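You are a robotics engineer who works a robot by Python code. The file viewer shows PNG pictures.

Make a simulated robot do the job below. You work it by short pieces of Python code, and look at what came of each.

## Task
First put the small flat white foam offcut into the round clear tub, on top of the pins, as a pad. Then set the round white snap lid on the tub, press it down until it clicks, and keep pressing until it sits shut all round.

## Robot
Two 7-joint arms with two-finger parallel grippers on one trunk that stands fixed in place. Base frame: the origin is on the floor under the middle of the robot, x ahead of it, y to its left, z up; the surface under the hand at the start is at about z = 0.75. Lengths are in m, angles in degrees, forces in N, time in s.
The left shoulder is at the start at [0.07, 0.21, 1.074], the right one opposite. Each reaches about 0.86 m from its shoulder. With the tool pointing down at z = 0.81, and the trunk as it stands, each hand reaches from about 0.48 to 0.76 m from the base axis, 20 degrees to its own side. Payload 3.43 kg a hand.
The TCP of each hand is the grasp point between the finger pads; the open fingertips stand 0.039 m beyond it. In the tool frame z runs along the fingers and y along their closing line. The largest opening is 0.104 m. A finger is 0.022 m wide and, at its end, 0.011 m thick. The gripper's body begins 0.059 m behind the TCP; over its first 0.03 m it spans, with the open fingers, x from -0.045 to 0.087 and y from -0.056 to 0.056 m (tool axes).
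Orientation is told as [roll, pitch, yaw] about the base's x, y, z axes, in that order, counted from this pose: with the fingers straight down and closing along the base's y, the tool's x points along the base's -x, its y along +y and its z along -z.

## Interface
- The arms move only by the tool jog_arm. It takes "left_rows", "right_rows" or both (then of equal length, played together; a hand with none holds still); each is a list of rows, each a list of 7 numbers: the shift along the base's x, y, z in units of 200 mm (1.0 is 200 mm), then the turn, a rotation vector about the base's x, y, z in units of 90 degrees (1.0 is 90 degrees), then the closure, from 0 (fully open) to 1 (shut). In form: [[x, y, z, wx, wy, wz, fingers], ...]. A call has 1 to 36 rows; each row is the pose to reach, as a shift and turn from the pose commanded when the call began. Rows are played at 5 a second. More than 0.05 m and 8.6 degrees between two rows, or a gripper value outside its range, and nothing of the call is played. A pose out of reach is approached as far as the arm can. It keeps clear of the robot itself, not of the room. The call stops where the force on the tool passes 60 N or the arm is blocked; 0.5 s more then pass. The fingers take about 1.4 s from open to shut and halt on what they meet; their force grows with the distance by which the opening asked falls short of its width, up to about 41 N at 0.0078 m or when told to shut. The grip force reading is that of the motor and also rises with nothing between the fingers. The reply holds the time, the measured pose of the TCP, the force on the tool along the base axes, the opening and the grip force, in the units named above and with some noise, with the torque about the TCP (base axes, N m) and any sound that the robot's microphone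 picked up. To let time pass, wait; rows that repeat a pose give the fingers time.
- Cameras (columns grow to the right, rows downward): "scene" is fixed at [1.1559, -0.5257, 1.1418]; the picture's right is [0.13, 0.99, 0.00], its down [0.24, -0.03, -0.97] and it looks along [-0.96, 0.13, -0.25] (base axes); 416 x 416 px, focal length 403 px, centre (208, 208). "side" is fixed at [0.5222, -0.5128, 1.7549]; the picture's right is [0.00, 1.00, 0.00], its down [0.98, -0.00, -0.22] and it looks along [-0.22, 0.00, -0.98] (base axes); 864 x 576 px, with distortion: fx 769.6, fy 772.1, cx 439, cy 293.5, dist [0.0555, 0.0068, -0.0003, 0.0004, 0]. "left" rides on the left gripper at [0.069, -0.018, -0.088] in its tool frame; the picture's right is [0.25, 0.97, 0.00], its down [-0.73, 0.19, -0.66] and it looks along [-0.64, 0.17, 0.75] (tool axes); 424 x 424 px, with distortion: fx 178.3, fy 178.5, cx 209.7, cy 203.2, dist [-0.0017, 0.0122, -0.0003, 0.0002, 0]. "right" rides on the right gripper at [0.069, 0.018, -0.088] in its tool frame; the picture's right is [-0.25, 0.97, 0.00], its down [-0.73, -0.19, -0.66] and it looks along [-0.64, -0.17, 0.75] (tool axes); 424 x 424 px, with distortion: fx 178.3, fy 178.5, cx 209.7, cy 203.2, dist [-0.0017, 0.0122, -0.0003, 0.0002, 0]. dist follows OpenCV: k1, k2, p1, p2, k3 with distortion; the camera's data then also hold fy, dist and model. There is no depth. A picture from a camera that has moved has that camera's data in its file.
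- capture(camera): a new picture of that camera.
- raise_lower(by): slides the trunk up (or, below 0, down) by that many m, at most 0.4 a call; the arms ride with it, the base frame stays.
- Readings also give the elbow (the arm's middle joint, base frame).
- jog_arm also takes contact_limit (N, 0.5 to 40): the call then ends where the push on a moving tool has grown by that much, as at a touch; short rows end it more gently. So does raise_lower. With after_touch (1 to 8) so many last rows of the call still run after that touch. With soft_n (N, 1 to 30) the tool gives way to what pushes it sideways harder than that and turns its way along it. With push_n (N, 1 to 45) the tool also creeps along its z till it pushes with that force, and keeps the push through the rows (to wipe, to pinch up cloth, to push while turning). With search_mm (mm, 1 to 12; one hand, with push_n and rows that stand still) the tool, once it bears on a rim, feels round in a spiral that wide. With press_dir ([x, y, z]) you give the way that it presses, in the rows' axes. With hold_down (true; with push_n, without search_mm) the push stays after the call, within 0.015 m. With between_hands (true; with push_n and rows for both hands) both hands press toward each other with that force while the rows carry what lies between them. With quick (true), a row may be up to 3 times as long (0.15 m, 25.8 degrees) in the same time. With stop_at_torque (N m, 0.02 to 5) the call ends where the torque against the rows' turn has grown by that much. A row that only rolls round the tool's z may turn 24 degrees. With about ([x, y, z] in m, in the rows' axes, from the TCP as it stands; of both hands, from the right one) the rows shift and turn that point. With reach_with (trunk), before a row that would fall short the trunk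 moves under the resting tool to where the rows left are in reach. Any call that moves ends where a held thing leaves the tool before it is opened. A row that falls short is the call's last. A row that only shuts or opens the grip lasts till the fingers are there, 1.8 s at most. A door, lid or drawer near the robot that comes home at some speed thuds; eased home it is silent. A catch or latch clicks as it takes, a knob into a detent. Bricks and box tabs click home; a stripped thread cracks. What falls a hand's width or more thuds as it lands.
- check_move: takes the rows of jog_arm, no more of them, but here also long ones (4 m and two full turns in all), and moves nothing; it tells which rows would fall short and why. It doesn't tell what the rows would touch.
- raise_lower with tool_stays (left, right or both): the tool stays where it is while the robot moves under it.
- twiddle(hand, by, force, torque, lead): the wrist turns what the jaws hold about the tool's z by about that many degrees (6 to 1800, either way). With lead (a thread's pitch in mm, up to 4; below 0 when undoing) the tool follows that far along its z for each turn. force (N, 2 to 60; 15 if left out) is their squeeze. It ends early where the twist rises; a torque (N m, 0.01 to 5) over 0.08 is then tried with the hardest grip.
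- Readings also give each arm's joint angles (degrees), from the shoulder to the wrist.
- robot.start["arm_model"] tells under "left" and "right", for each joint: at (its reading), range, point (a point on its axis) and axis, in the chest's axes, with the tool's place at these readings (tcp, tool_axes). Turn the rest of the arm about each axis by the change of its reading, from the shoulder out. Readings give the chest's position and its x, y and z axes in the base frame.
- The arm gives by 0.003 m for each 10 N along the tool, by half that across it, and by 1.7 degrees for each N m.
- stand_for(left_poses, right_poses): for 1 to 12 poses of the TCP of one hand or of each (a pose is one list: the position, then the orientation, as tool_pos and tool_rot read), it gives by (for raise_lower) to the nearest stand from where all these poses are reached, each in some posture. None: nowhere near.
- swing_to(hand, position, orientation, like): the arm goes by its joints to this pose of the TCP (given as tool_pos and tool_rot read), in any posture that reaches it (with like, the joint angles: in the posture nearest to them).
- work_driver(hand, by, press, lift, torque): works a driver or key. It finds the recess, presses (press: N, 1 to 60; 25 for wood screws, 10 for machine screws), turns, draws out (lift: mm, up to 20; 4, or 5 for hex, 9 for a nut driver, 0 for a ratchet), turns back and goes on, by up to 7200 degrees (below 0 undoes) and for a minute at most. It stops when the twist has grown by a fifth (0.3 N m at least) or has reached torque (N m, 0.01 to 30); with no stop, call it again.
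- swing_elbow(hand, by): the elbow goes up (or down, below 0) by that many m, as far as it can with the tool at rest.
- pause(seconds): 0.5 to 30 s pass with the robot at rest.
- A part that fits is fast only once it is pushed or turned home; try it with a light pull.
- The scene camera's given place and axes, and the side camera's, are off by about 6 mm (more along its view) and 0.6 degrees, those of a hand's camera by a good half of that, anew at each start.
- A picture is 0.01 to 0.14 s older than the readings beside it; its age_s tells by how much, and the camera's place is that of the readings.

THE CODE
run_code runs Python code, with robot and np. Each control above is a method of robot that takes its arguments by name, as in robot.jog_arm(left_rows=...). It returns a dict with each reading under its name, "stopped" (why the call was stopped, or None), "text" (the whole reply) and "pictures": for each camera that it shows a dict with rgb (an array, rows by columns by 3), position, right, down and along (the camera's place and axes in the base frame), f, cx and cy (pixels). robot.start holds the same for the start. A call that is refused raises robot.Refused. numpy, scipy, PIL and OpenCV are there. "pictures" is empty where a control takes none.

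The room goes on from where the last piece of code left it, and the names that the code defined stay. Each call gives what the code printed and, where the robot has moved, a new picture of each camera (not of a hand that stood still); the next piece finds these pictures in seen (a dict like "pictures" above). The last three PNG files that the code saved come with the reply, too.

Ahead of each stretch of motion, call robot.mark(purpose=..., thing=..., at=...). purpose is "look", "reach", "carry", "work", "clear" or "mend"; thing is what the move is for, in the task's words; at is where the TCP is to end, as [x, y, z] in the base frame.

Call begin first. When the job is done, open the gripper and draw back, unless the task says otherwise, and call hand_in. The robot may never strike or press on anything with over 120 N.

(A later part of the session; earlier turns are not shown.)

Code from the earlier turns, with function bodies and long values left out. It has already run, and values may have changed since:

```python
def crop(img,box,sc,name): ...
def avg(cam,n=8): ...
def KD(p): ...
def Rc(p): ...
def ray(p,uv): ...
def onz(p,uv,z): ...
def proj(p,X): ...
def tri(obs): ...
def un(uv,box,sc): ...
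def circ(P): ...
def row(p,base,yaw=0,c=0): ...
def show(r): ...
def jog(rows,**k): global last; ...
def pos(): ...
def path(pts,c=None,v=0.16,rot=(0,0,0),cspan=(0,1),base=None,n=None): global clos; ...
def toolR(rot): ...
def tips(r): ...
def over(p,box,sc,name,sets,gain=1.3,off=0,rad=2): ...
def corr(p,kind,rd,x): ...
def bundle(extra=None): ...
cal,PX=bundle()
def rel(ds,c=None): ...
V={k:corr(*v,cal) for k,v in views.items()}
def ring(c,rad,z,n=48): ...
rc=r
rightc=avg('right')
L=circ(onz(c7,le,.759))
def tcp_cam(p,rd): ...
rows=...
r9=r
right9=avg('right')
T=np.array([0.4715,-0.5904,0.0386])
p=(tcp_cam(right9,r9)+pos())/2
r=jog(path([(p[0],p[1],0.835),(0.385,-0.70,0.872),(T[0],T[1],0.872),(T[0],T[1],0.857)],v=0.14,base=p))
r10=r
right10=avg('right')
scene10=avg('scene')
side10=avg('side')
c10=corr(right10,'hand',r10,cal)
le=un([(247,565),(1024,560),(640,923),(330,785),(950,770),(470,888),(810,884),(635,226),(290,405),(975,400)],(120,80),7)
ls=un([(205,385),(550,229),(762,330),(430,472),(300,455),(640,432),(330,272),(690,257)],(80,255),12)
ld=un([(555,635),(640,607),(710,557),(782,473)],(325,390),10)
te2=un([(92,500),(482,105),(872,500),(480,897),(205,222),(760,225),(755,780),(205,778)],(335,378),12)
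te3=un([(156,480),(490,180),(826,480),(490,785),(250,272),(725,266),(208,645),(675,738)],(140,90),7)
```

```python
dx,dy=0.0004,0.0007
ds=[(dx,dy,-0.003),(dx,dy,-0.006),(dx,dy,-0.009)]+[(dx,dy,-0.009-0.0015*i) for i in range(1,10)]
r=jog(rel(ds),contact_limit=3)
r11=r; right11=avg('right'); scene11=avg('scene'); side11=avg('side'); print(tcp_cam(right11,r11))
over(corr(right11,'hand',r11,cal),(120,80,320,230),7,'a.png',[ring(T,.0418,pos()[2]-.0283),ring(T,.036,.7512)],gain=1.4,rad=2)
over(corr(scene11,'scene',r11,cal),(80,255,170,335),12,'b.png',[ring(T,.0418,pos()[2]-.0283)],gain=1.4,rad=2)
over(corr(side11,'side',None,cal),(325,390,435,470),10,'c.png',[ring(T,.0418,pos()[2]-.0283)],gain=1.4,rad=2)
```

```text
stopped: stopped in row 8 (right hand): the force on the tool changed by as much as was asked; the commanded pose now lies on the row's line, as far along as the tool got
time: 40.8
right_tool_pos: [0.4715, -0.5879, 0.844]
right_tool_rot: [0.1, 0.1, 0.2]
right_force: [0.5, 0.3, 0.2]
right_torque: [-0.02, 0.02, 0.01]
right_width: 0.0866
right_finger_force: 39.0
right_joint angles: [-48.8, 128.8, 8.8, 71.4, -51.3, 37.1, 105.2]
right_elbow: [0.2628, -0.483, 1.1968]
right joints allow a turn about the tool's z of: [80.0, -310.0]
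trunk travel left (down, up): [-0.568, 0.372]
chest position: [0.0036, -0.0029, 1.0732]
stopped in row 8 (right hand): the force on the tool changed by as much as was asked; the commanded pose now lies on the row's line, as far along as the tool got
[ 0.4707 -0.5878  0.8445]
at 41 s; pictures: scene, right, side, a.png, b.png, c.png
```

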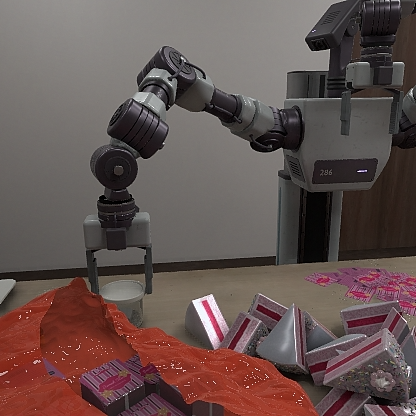

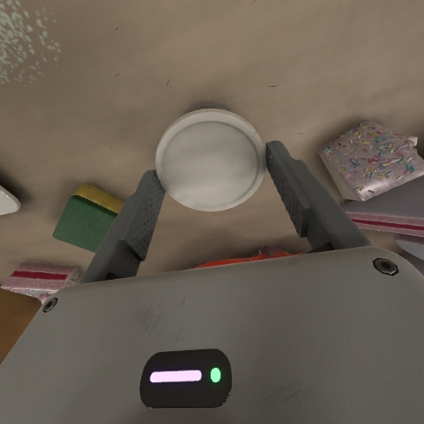

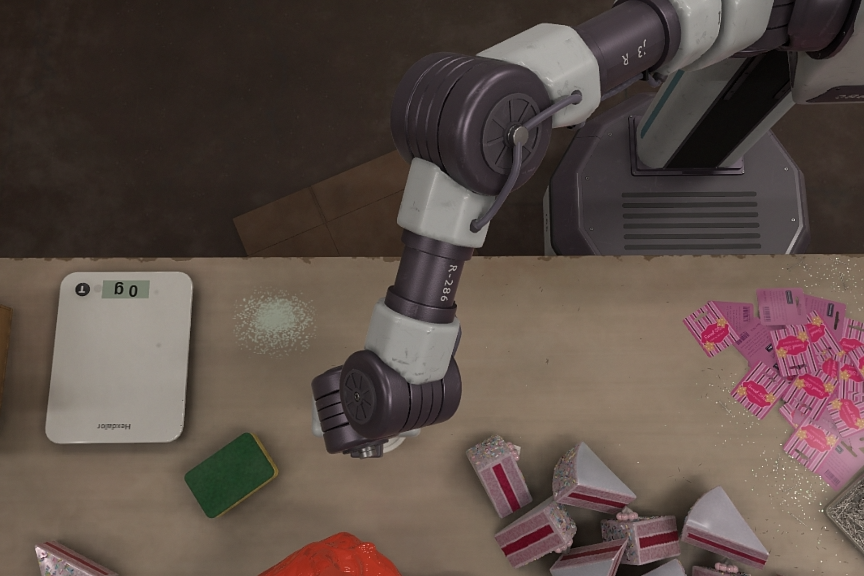

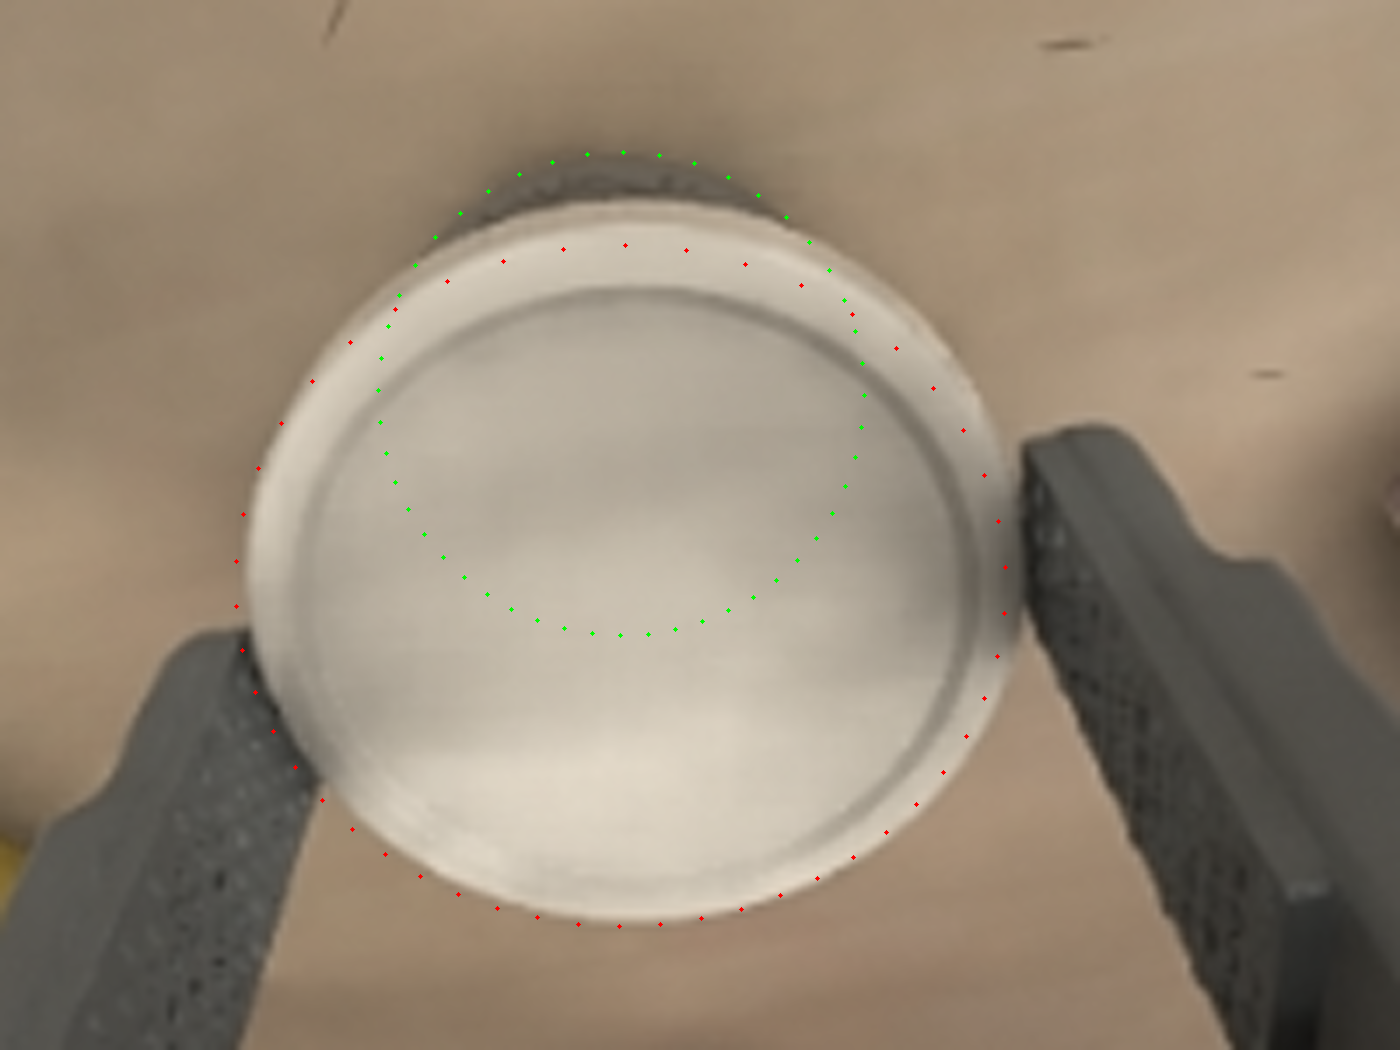

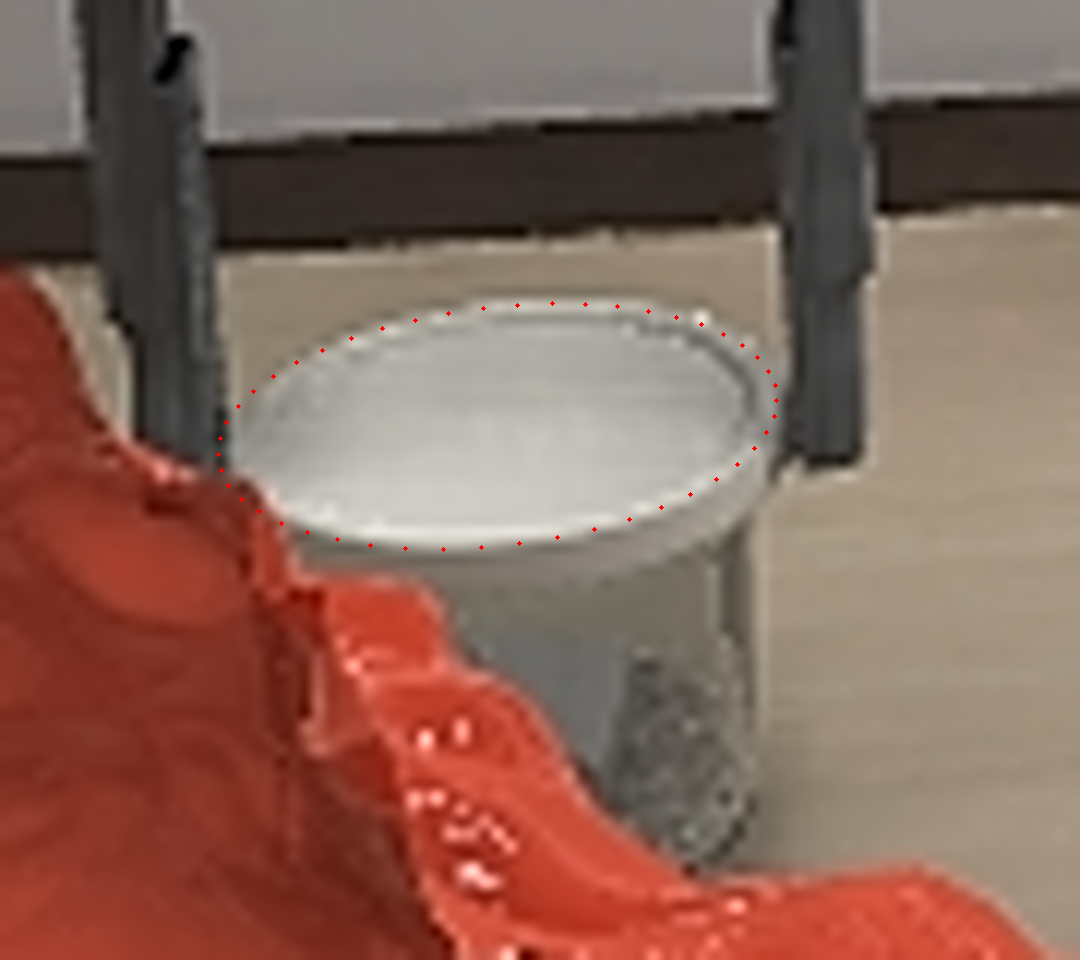

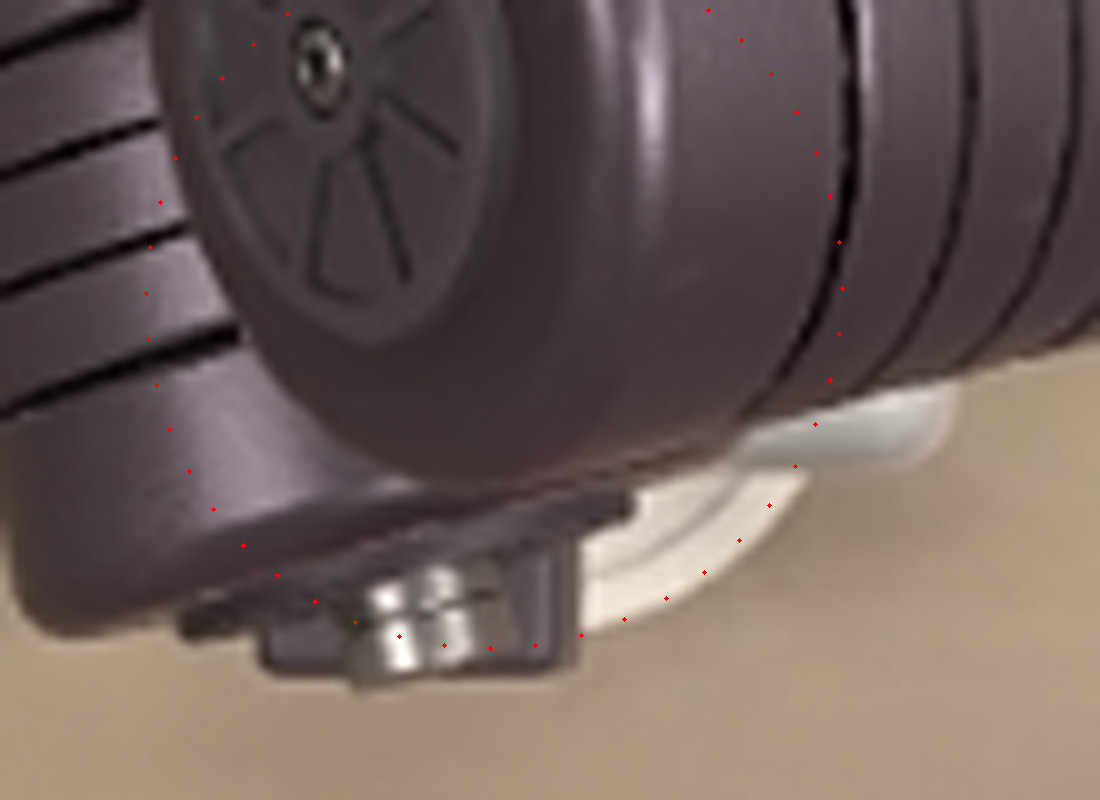

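```python
dx,dy=0.0007,-0.0019
ds=[(dx/2,dy/2,0.0003),(dx,dy,0.0003),(dx,dy,-0.0005)]+[(dx,dy,-0.0005-0.001*i) for i in range(1,10)]
r=jog(rel(ds),contact_limit=6)
def look3(r):
    global hp,sp,dp
    hp=avg('right'); sp=avg('scene'); dp=avg('side'); print('tcp by cam',tcp_cam(hp,r))
    z=(pos()[2]+tcp_cam(hp,r)[2])/2-.0283
    over(corr(hp,'hand',r,cal),(120,80,320,230),7,'a.png',[ring(T,.0418,z),ring(T,.036,.7512)],gain=1.4,rad=2)
    over(corr(sp,'scene',r,cal),(80,255,170,335),12,'b.png',[ring(T,.0418,z)],gain=1.4,rad=2)
    over(corr(dp,'side',None,cal),(325,390,435,470),10,'c.png',[ring(T,.0418,z)],gain=1.4,rad=2)
look3(r)
```

```text
stopped: stopped in row 12 (right hand): the force on the tool changed by as much as was asked; the commanded pose now lies on the row's line, as far along as the tool got
time: 47.2
right_tool_pos: [0.4723, -0.591, 0.8389]
right_tool_rot: [0.1, 0.1, 0.2]
right_force: [0.4, 0.1, 0.5]
right_torque: [-0.03, 0.03, -0.01]
right_width: 0.0866
right_finger_force: 38.6
right_joint angles: [-50.0, 128.8, 9.0, 70.3, -50.7, 37.4, 105.0]
right_elbow: [0.2628, -0.4815, 1.1986]
right joints allow a turn about the tool's z of: [80.0, -310.0]
trunk travel left (down, up): [-0.568, 0.372]
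chest position: [0.0036, -0.0028, 1.0731]
stopped in row 12 (right hand): the force on the tool changed by as much as was asked; the commanded pose now lies on the row's line, as far along as the tool got
tcp by cam [ 0.473  -0.5908  0.8396]
at 48 s; pictures: scene, right, side, a.png, b.png, c.png
```

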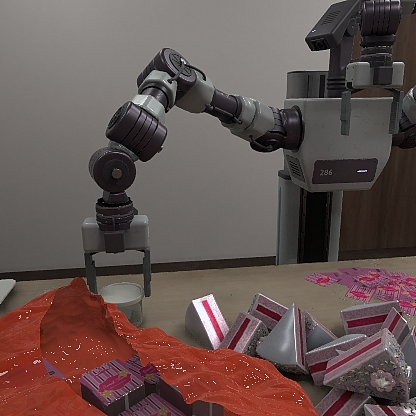

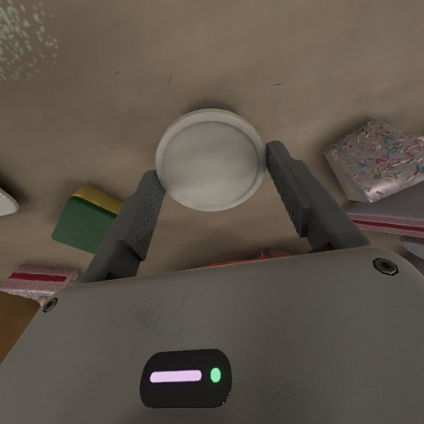

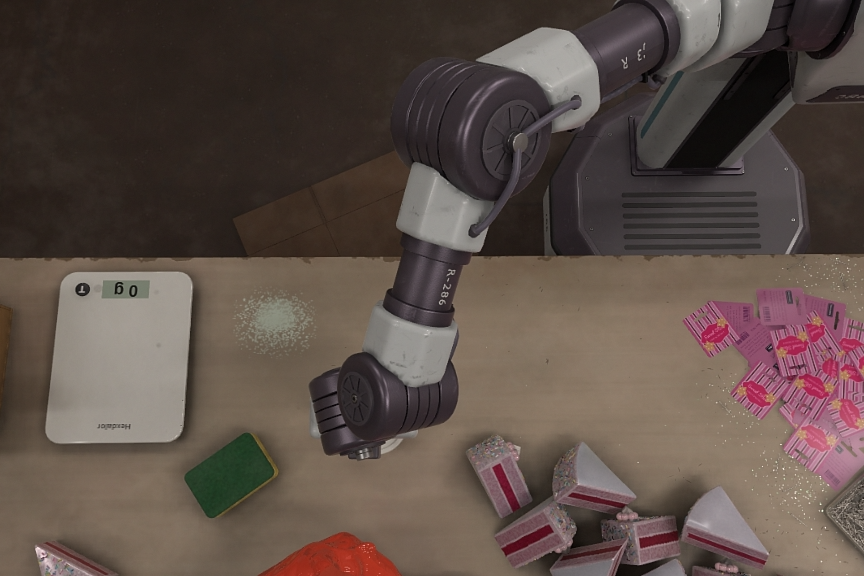

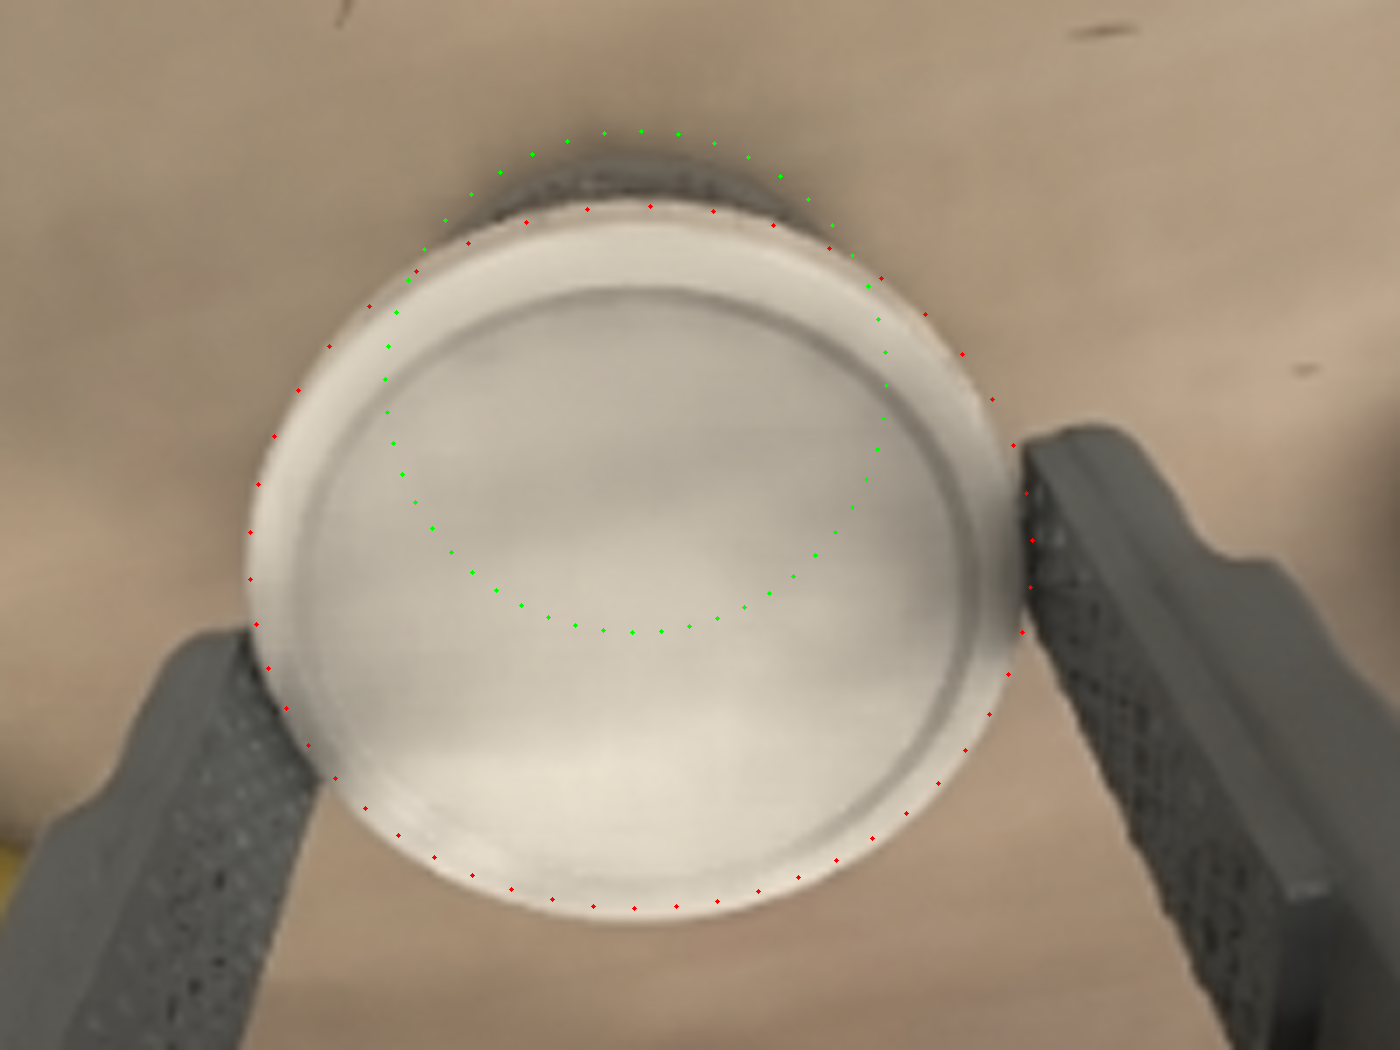

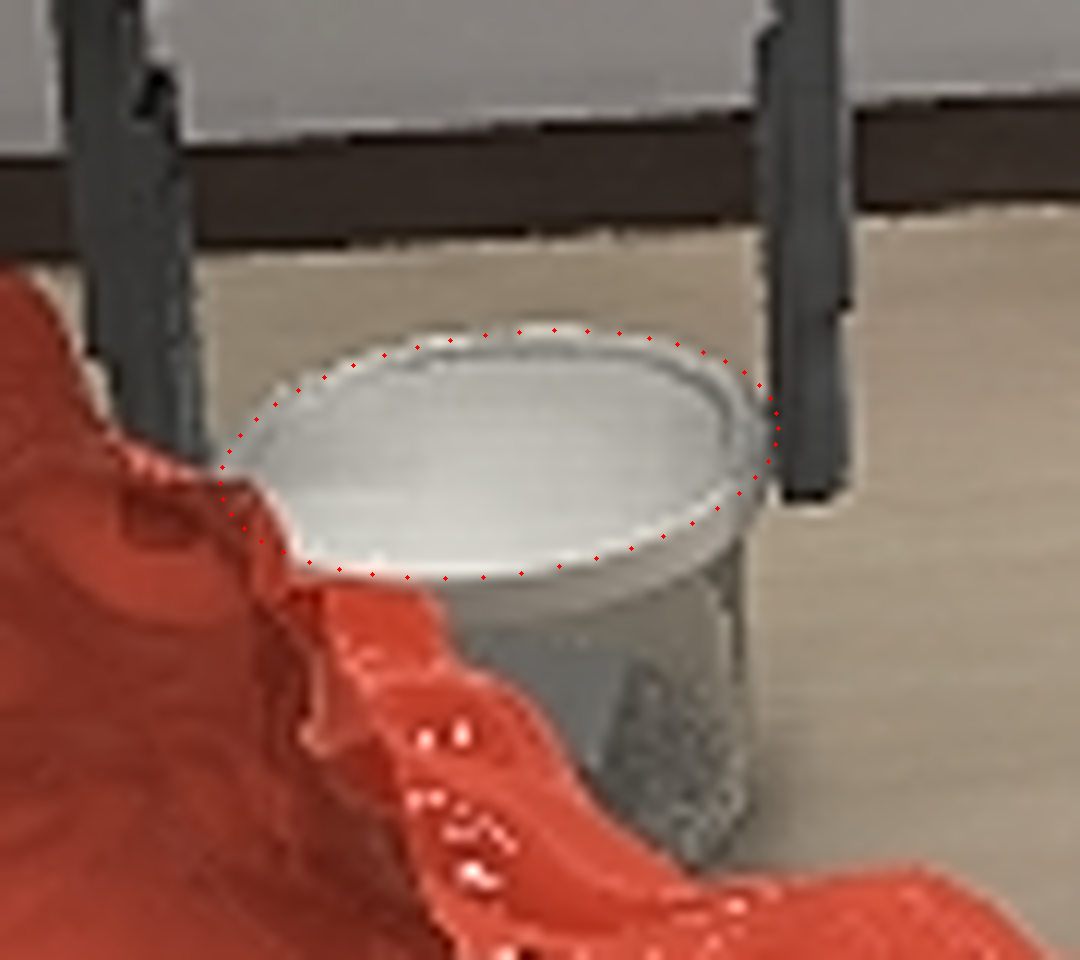

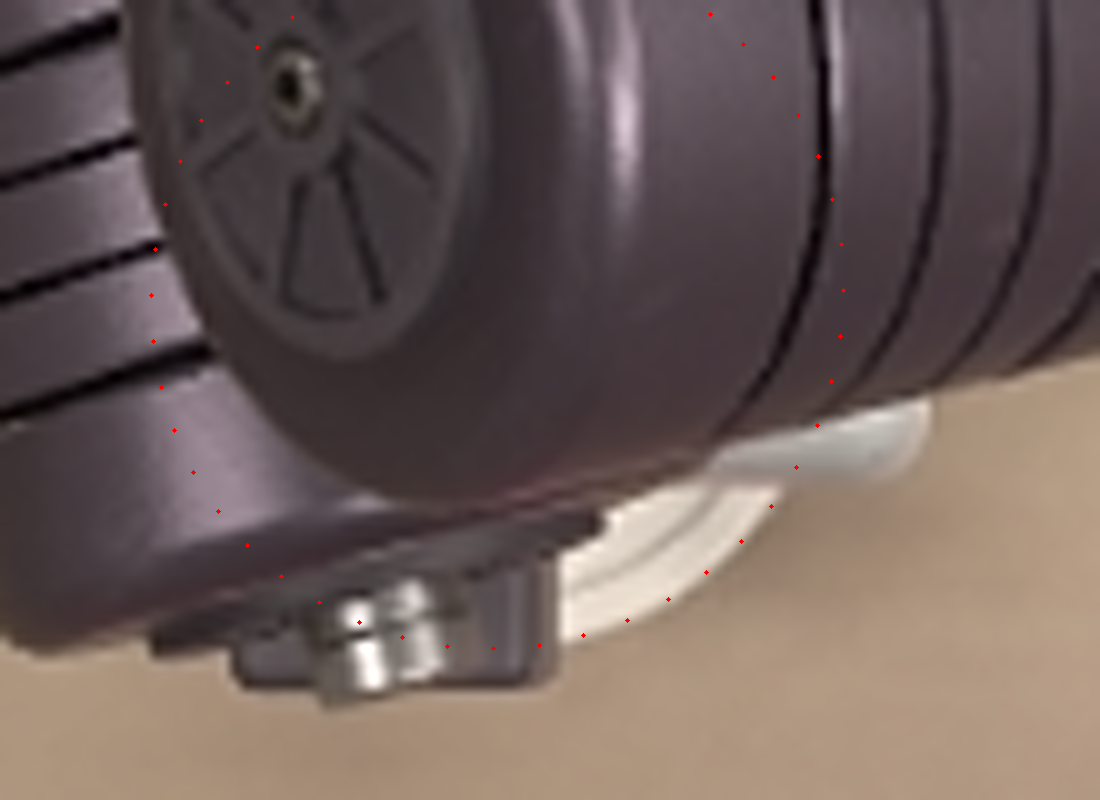

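```python
r12=r; hp12,sp12,dp12=hp,sp,dp
robot.mark(purpose='work',thing='snap lid',at=[0.4725,-0.591,0.835])
ds=[(0,0,-0.0015*i) for i in range(1,9)]+[(0,0,-0.012)]*4
r=jog(rel(ds))
T=np.array([0.4728,-0.5916,0.0386])
look3(r)
```

```text
stopped: None
time: 50.2
right_tool_pos: [0.4722, -0.5903, 0.8384]
right_tool_rot: [-0.1, -0.1, 0.2]
right_force: [0.1, -1.0, 22.4]
right_mean force: [0.61, -1.5, 22.47]
right_torque: [-0.01, 0.04, 0.0]
right_width: 0.0866
right_finger_force: 39.3
right_joint angles: [-50.8, 128.7, 9.2, 69.8, -50.1, 37.4, 104.9]
right_elbow: [0.2629, -0.4829, 1.1933]
right joints allow a turn about the tool's z of: [80.0, -310.0]
trunk travel left (down, up): [-0.568, 0.372]
chest position: [0.0012, -0.0006, 1.0717]
heard: snap
tcp by cam [ 0.4722 -0.5905  0.8386]
at 51 s; pictures: scene, side, a.png, b.png, c.png
```

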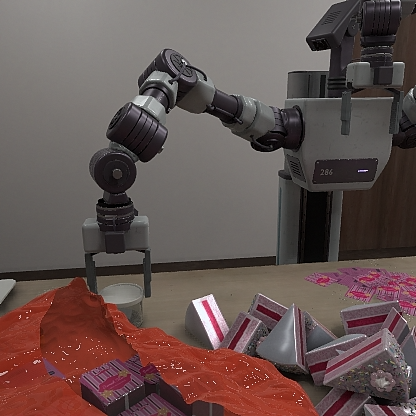

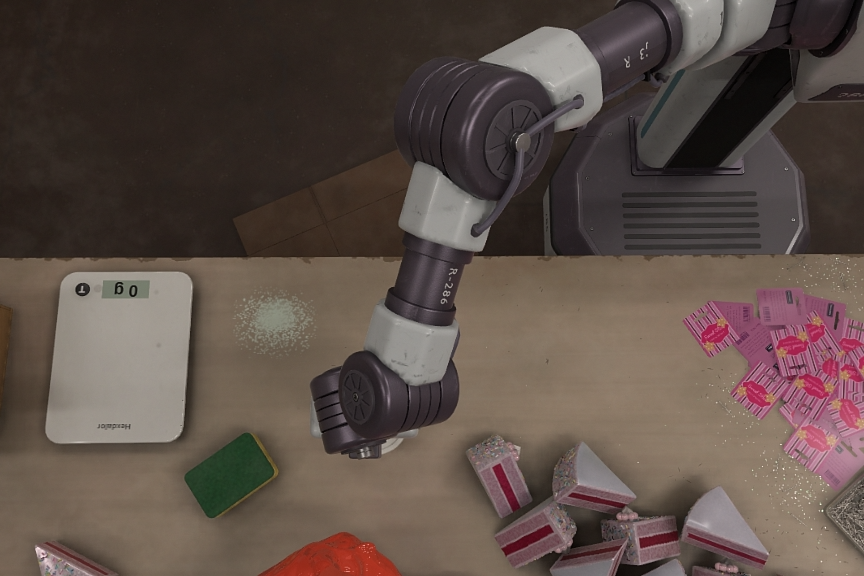

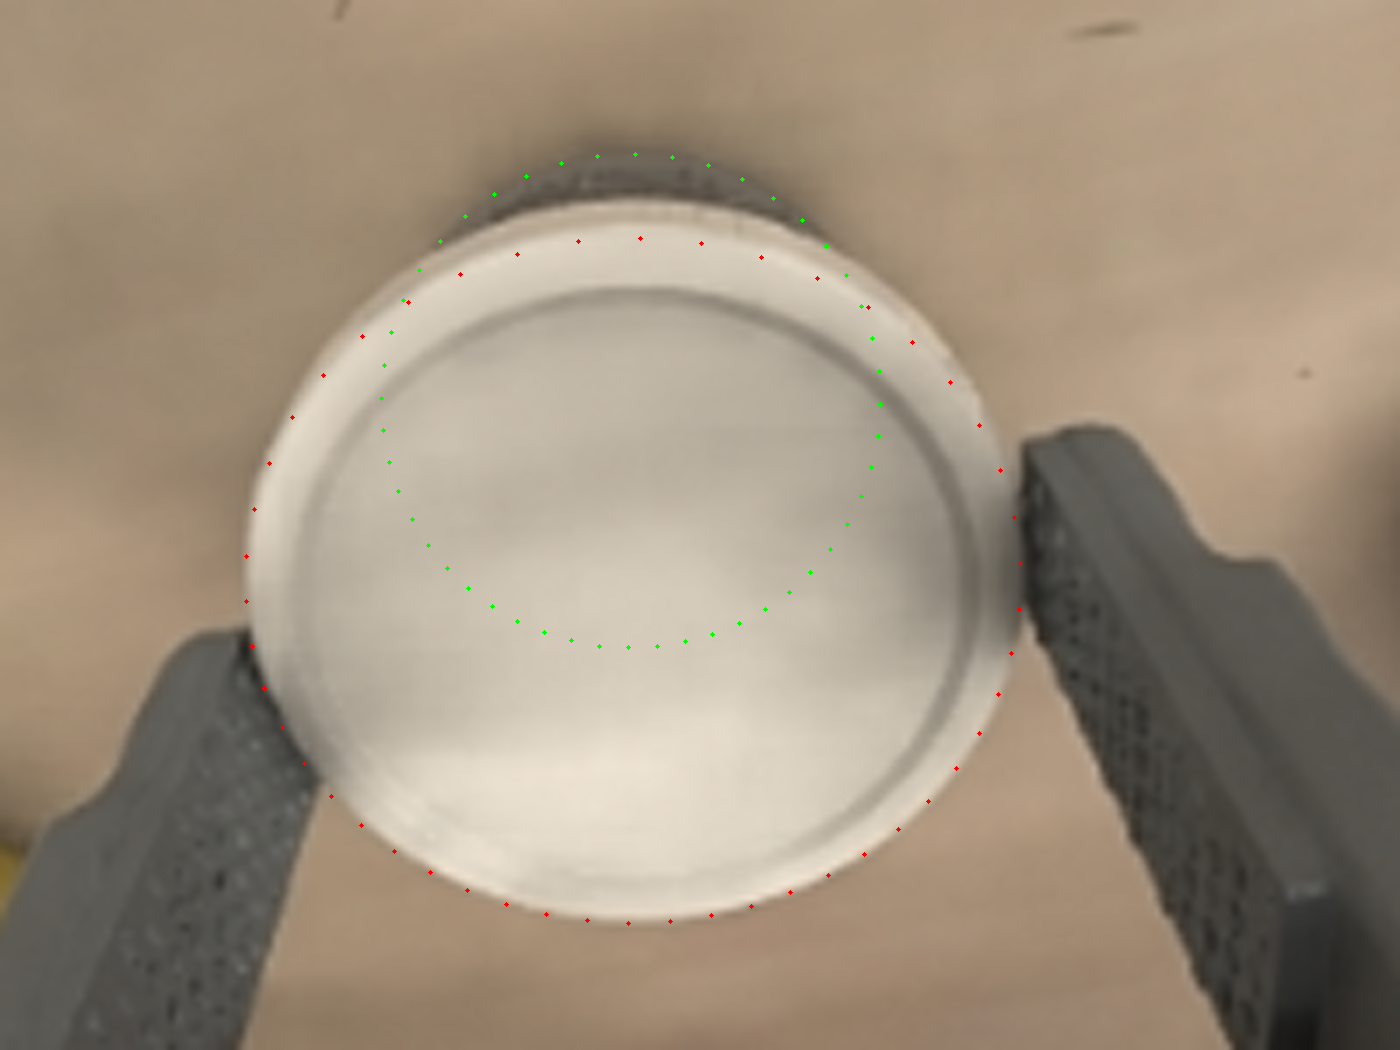

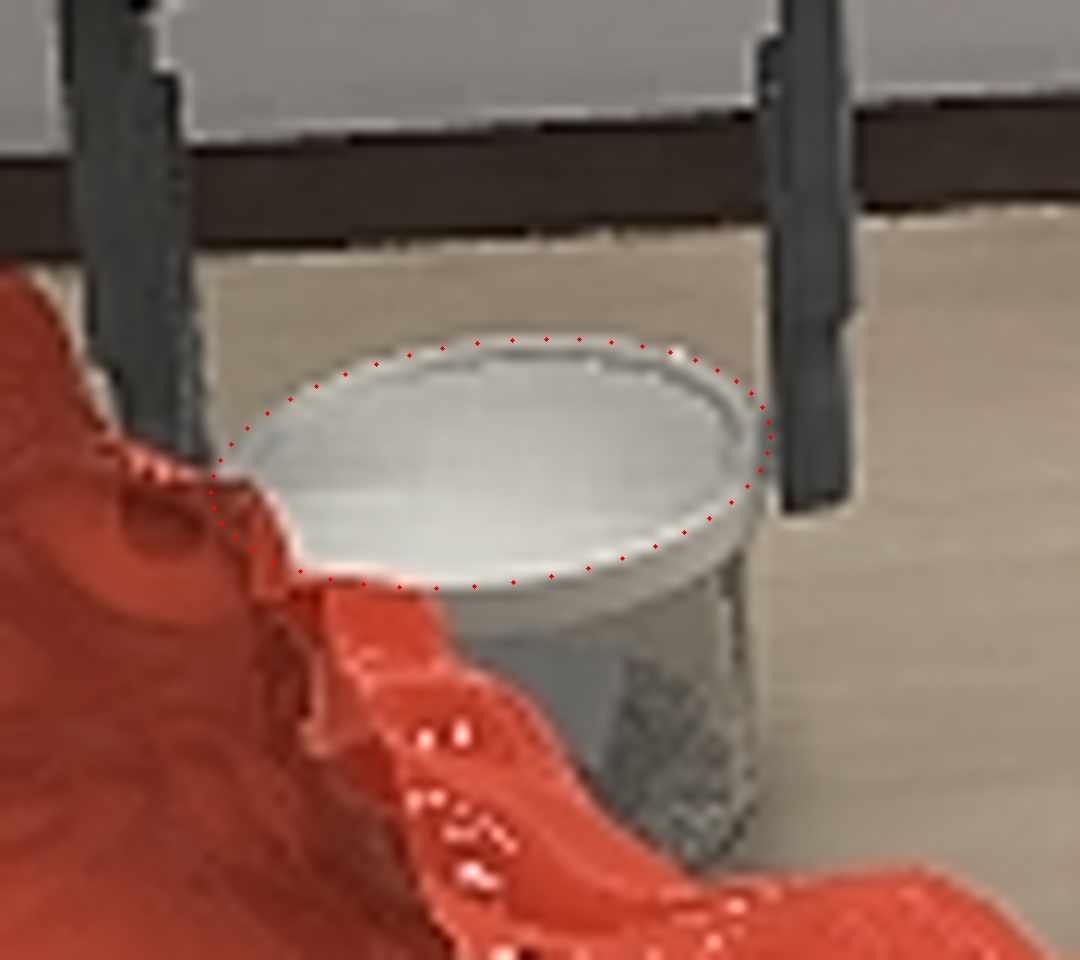

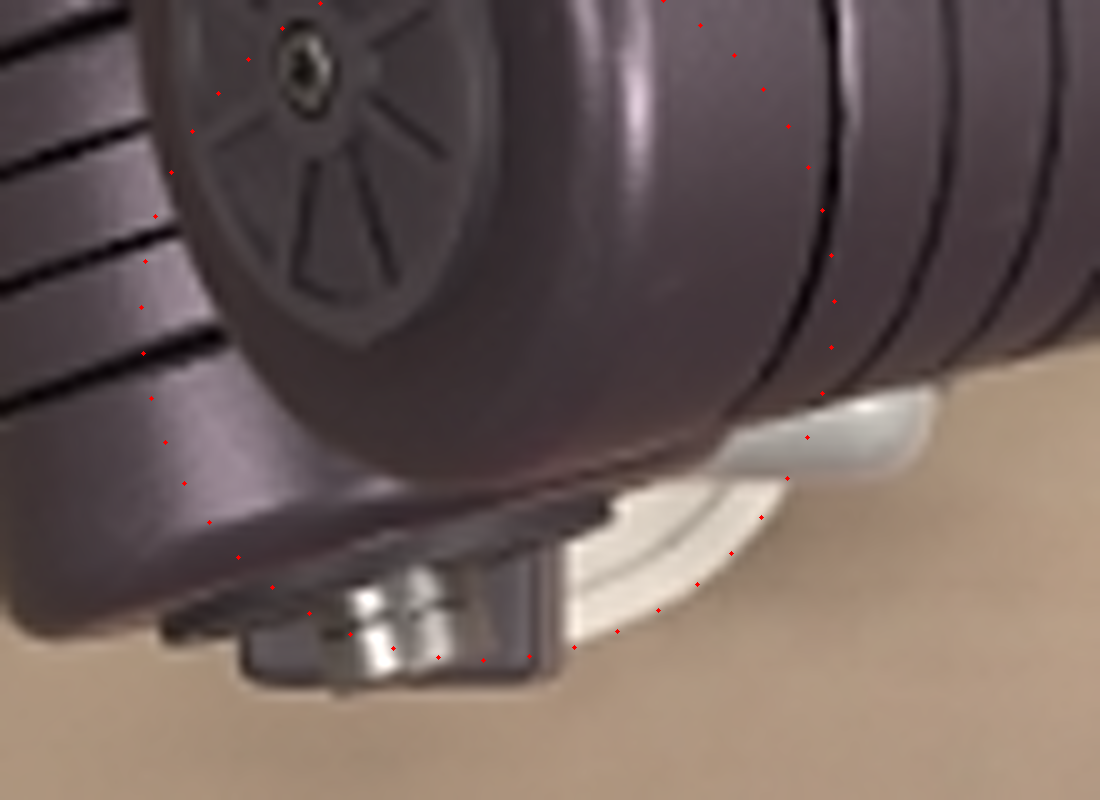

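```python
r13=r; hp13,sp13,dp13=hp,sp,dp
ds=[(0,0,-0.0016*i) for i in range(1,6)]+[(0,0,-0.008)]*12
r=jog(rel(ds))
look3(r)
```

```text
stopped: None
time: 57.1
right_tool_pos: [0.4723, -0.5899, 0.8384]
right_tool_rot: [-0.1, -0.3, 0.2]
right_force: [-3.1, -2.5, 37.5]
right_mean force: [-2.23, -2.14, 38.41]
right_torque: [0.07, 0.16, 0.01]
right_width: 0.0866
right_finger_force: 38.4
right_joint angles: [-51.5, 128.8, 9.4, 69.2, -49.8, 37.6, 104.9]
right_elbow: [0.2674, -0.483, 1.1913]
right joints allow a turn about the tool's z of: [80.0, -320.0]
trunk travel left (down, up): [-0.568, 0.372]
chest position: [0.0001, 0.0021, 1.0729]
tcp by cam [ 0.4719 -0.5897  0.8378]
at 58 s; pictures: scene, side, a.png, b.png, c.png
```

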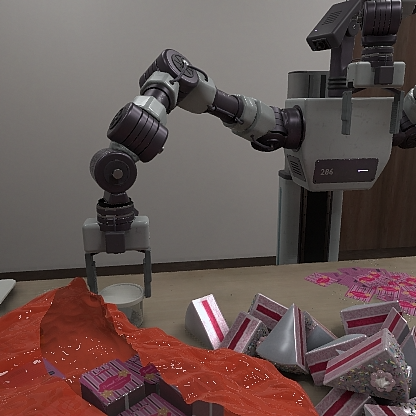

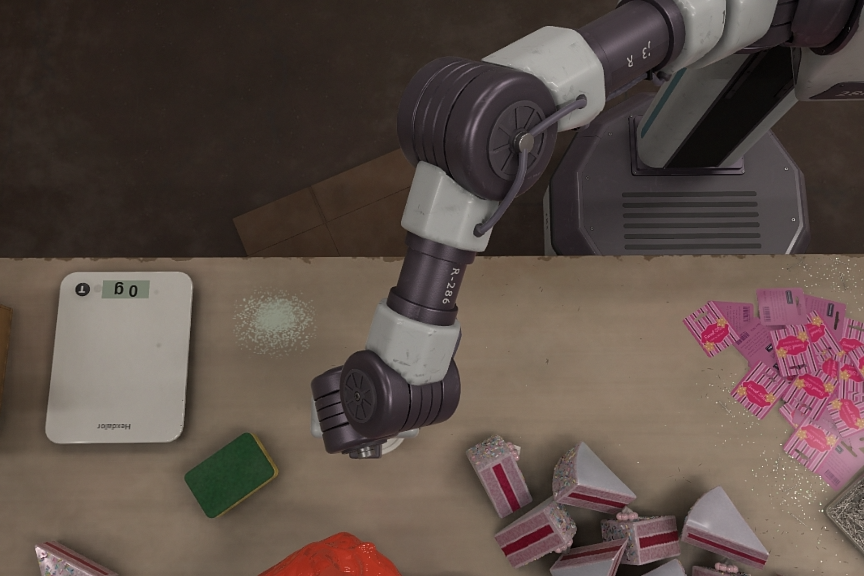

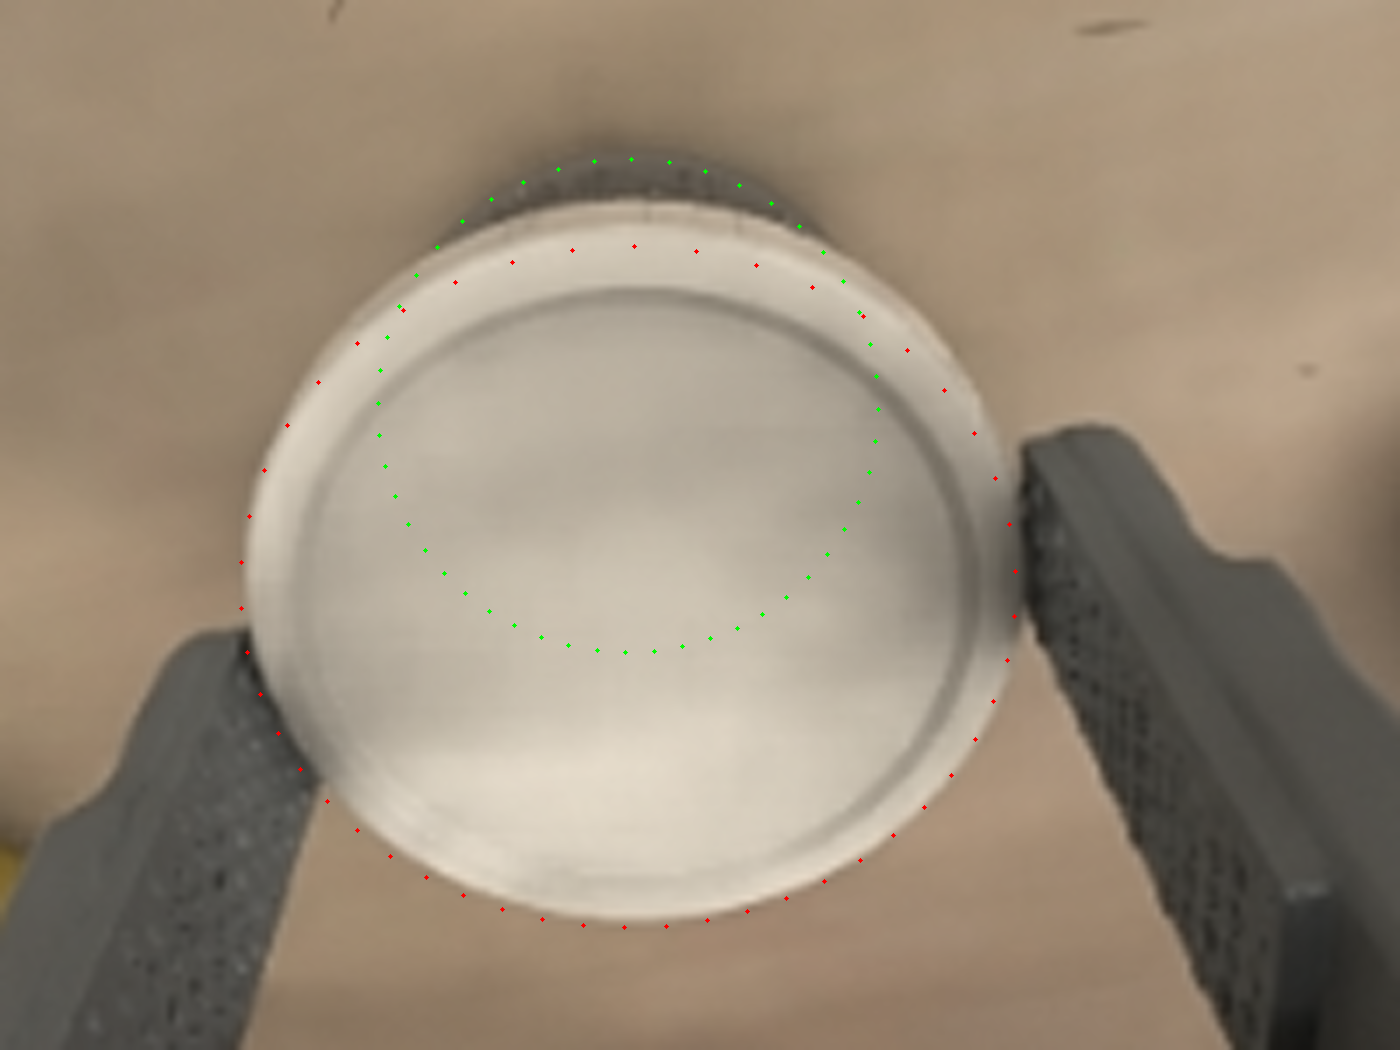

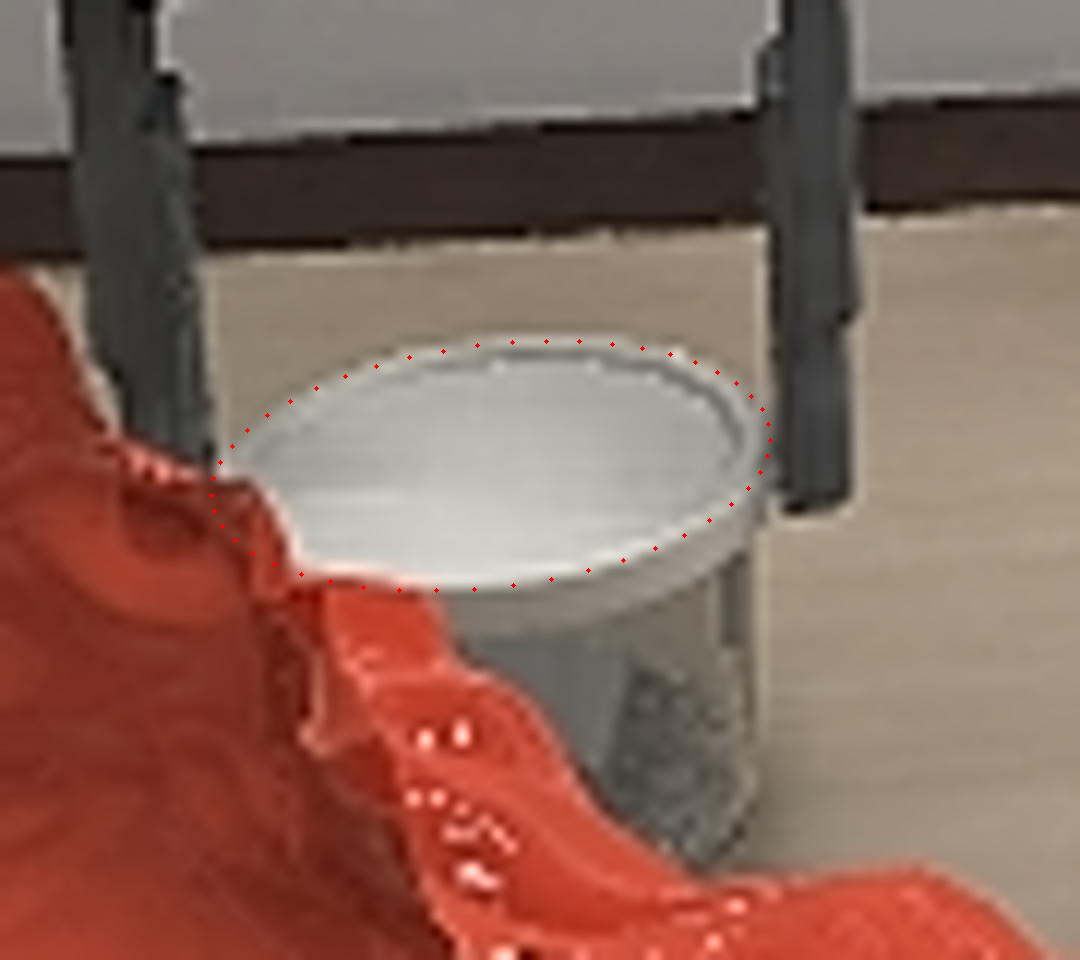

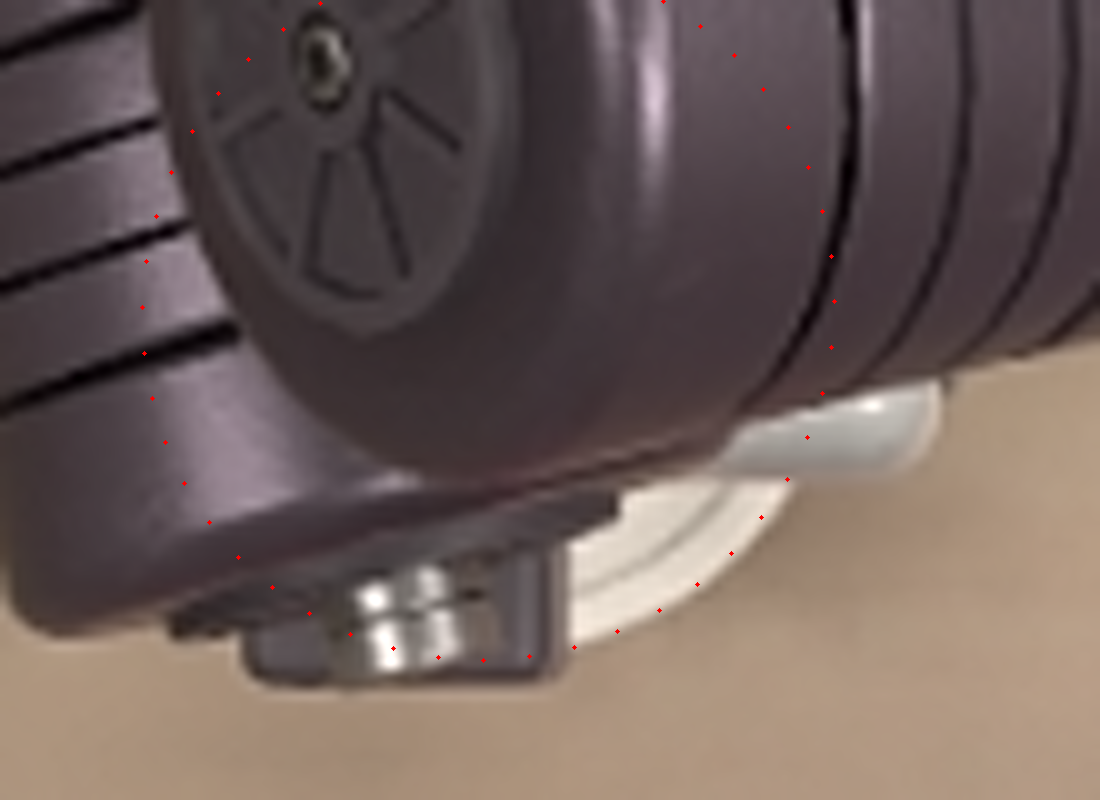

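```python
r14=r; hp14,sp14,dp14=hp,sp,dp
robot.mark(purpose='work',thing='snap lid',at=[0.4722,-0.5905,0.843])
ds=[(0,0,z) for z in (0.003,0.008,0.013,0.017,0.020,0.022,0.024,0.025,0.025,0.025,0.025)]
r=jog(rel(ds))
look3(r)
a=np.hstack([sp14['rgb'][265:335,95:155],sp['rgb'][265:335,95:155]])
crop((a-30)*2,(0,0,120,70),12,'c.png')
```

```text
stopped: None
time: 59.9
right_tool_pos: [0.473, -0.5914, 0.8451]
right_tool_rot: [0.1, 0.1, 0.2]
right_force: [-0.4, -0.6, -1.0]
right_mean force: [-0.04, 0.26, -0.42]
right_torque: [0.02, -0.01, 0.01]
right_width: 0.0866
right_finger_force: 39.8
right_joint angles: [-49.2, 129.0, 8.8, 70.3, -51.3, 37.8, 104.6]
right_elbow: [0.2631, -0.4805, 1.1973]
right joints allow a turn about the tool's z of: [80.0, -310.0]
trunk travel left (down, up): [-0.568, 0.372]
chest position: [0.0041, -0.0027, 1.073]
tcp by cam [ 0.4728 -0.5907  0.8458]
at 60 s; pictures: scene, right, left, side, a.png, b.png, c.png
```

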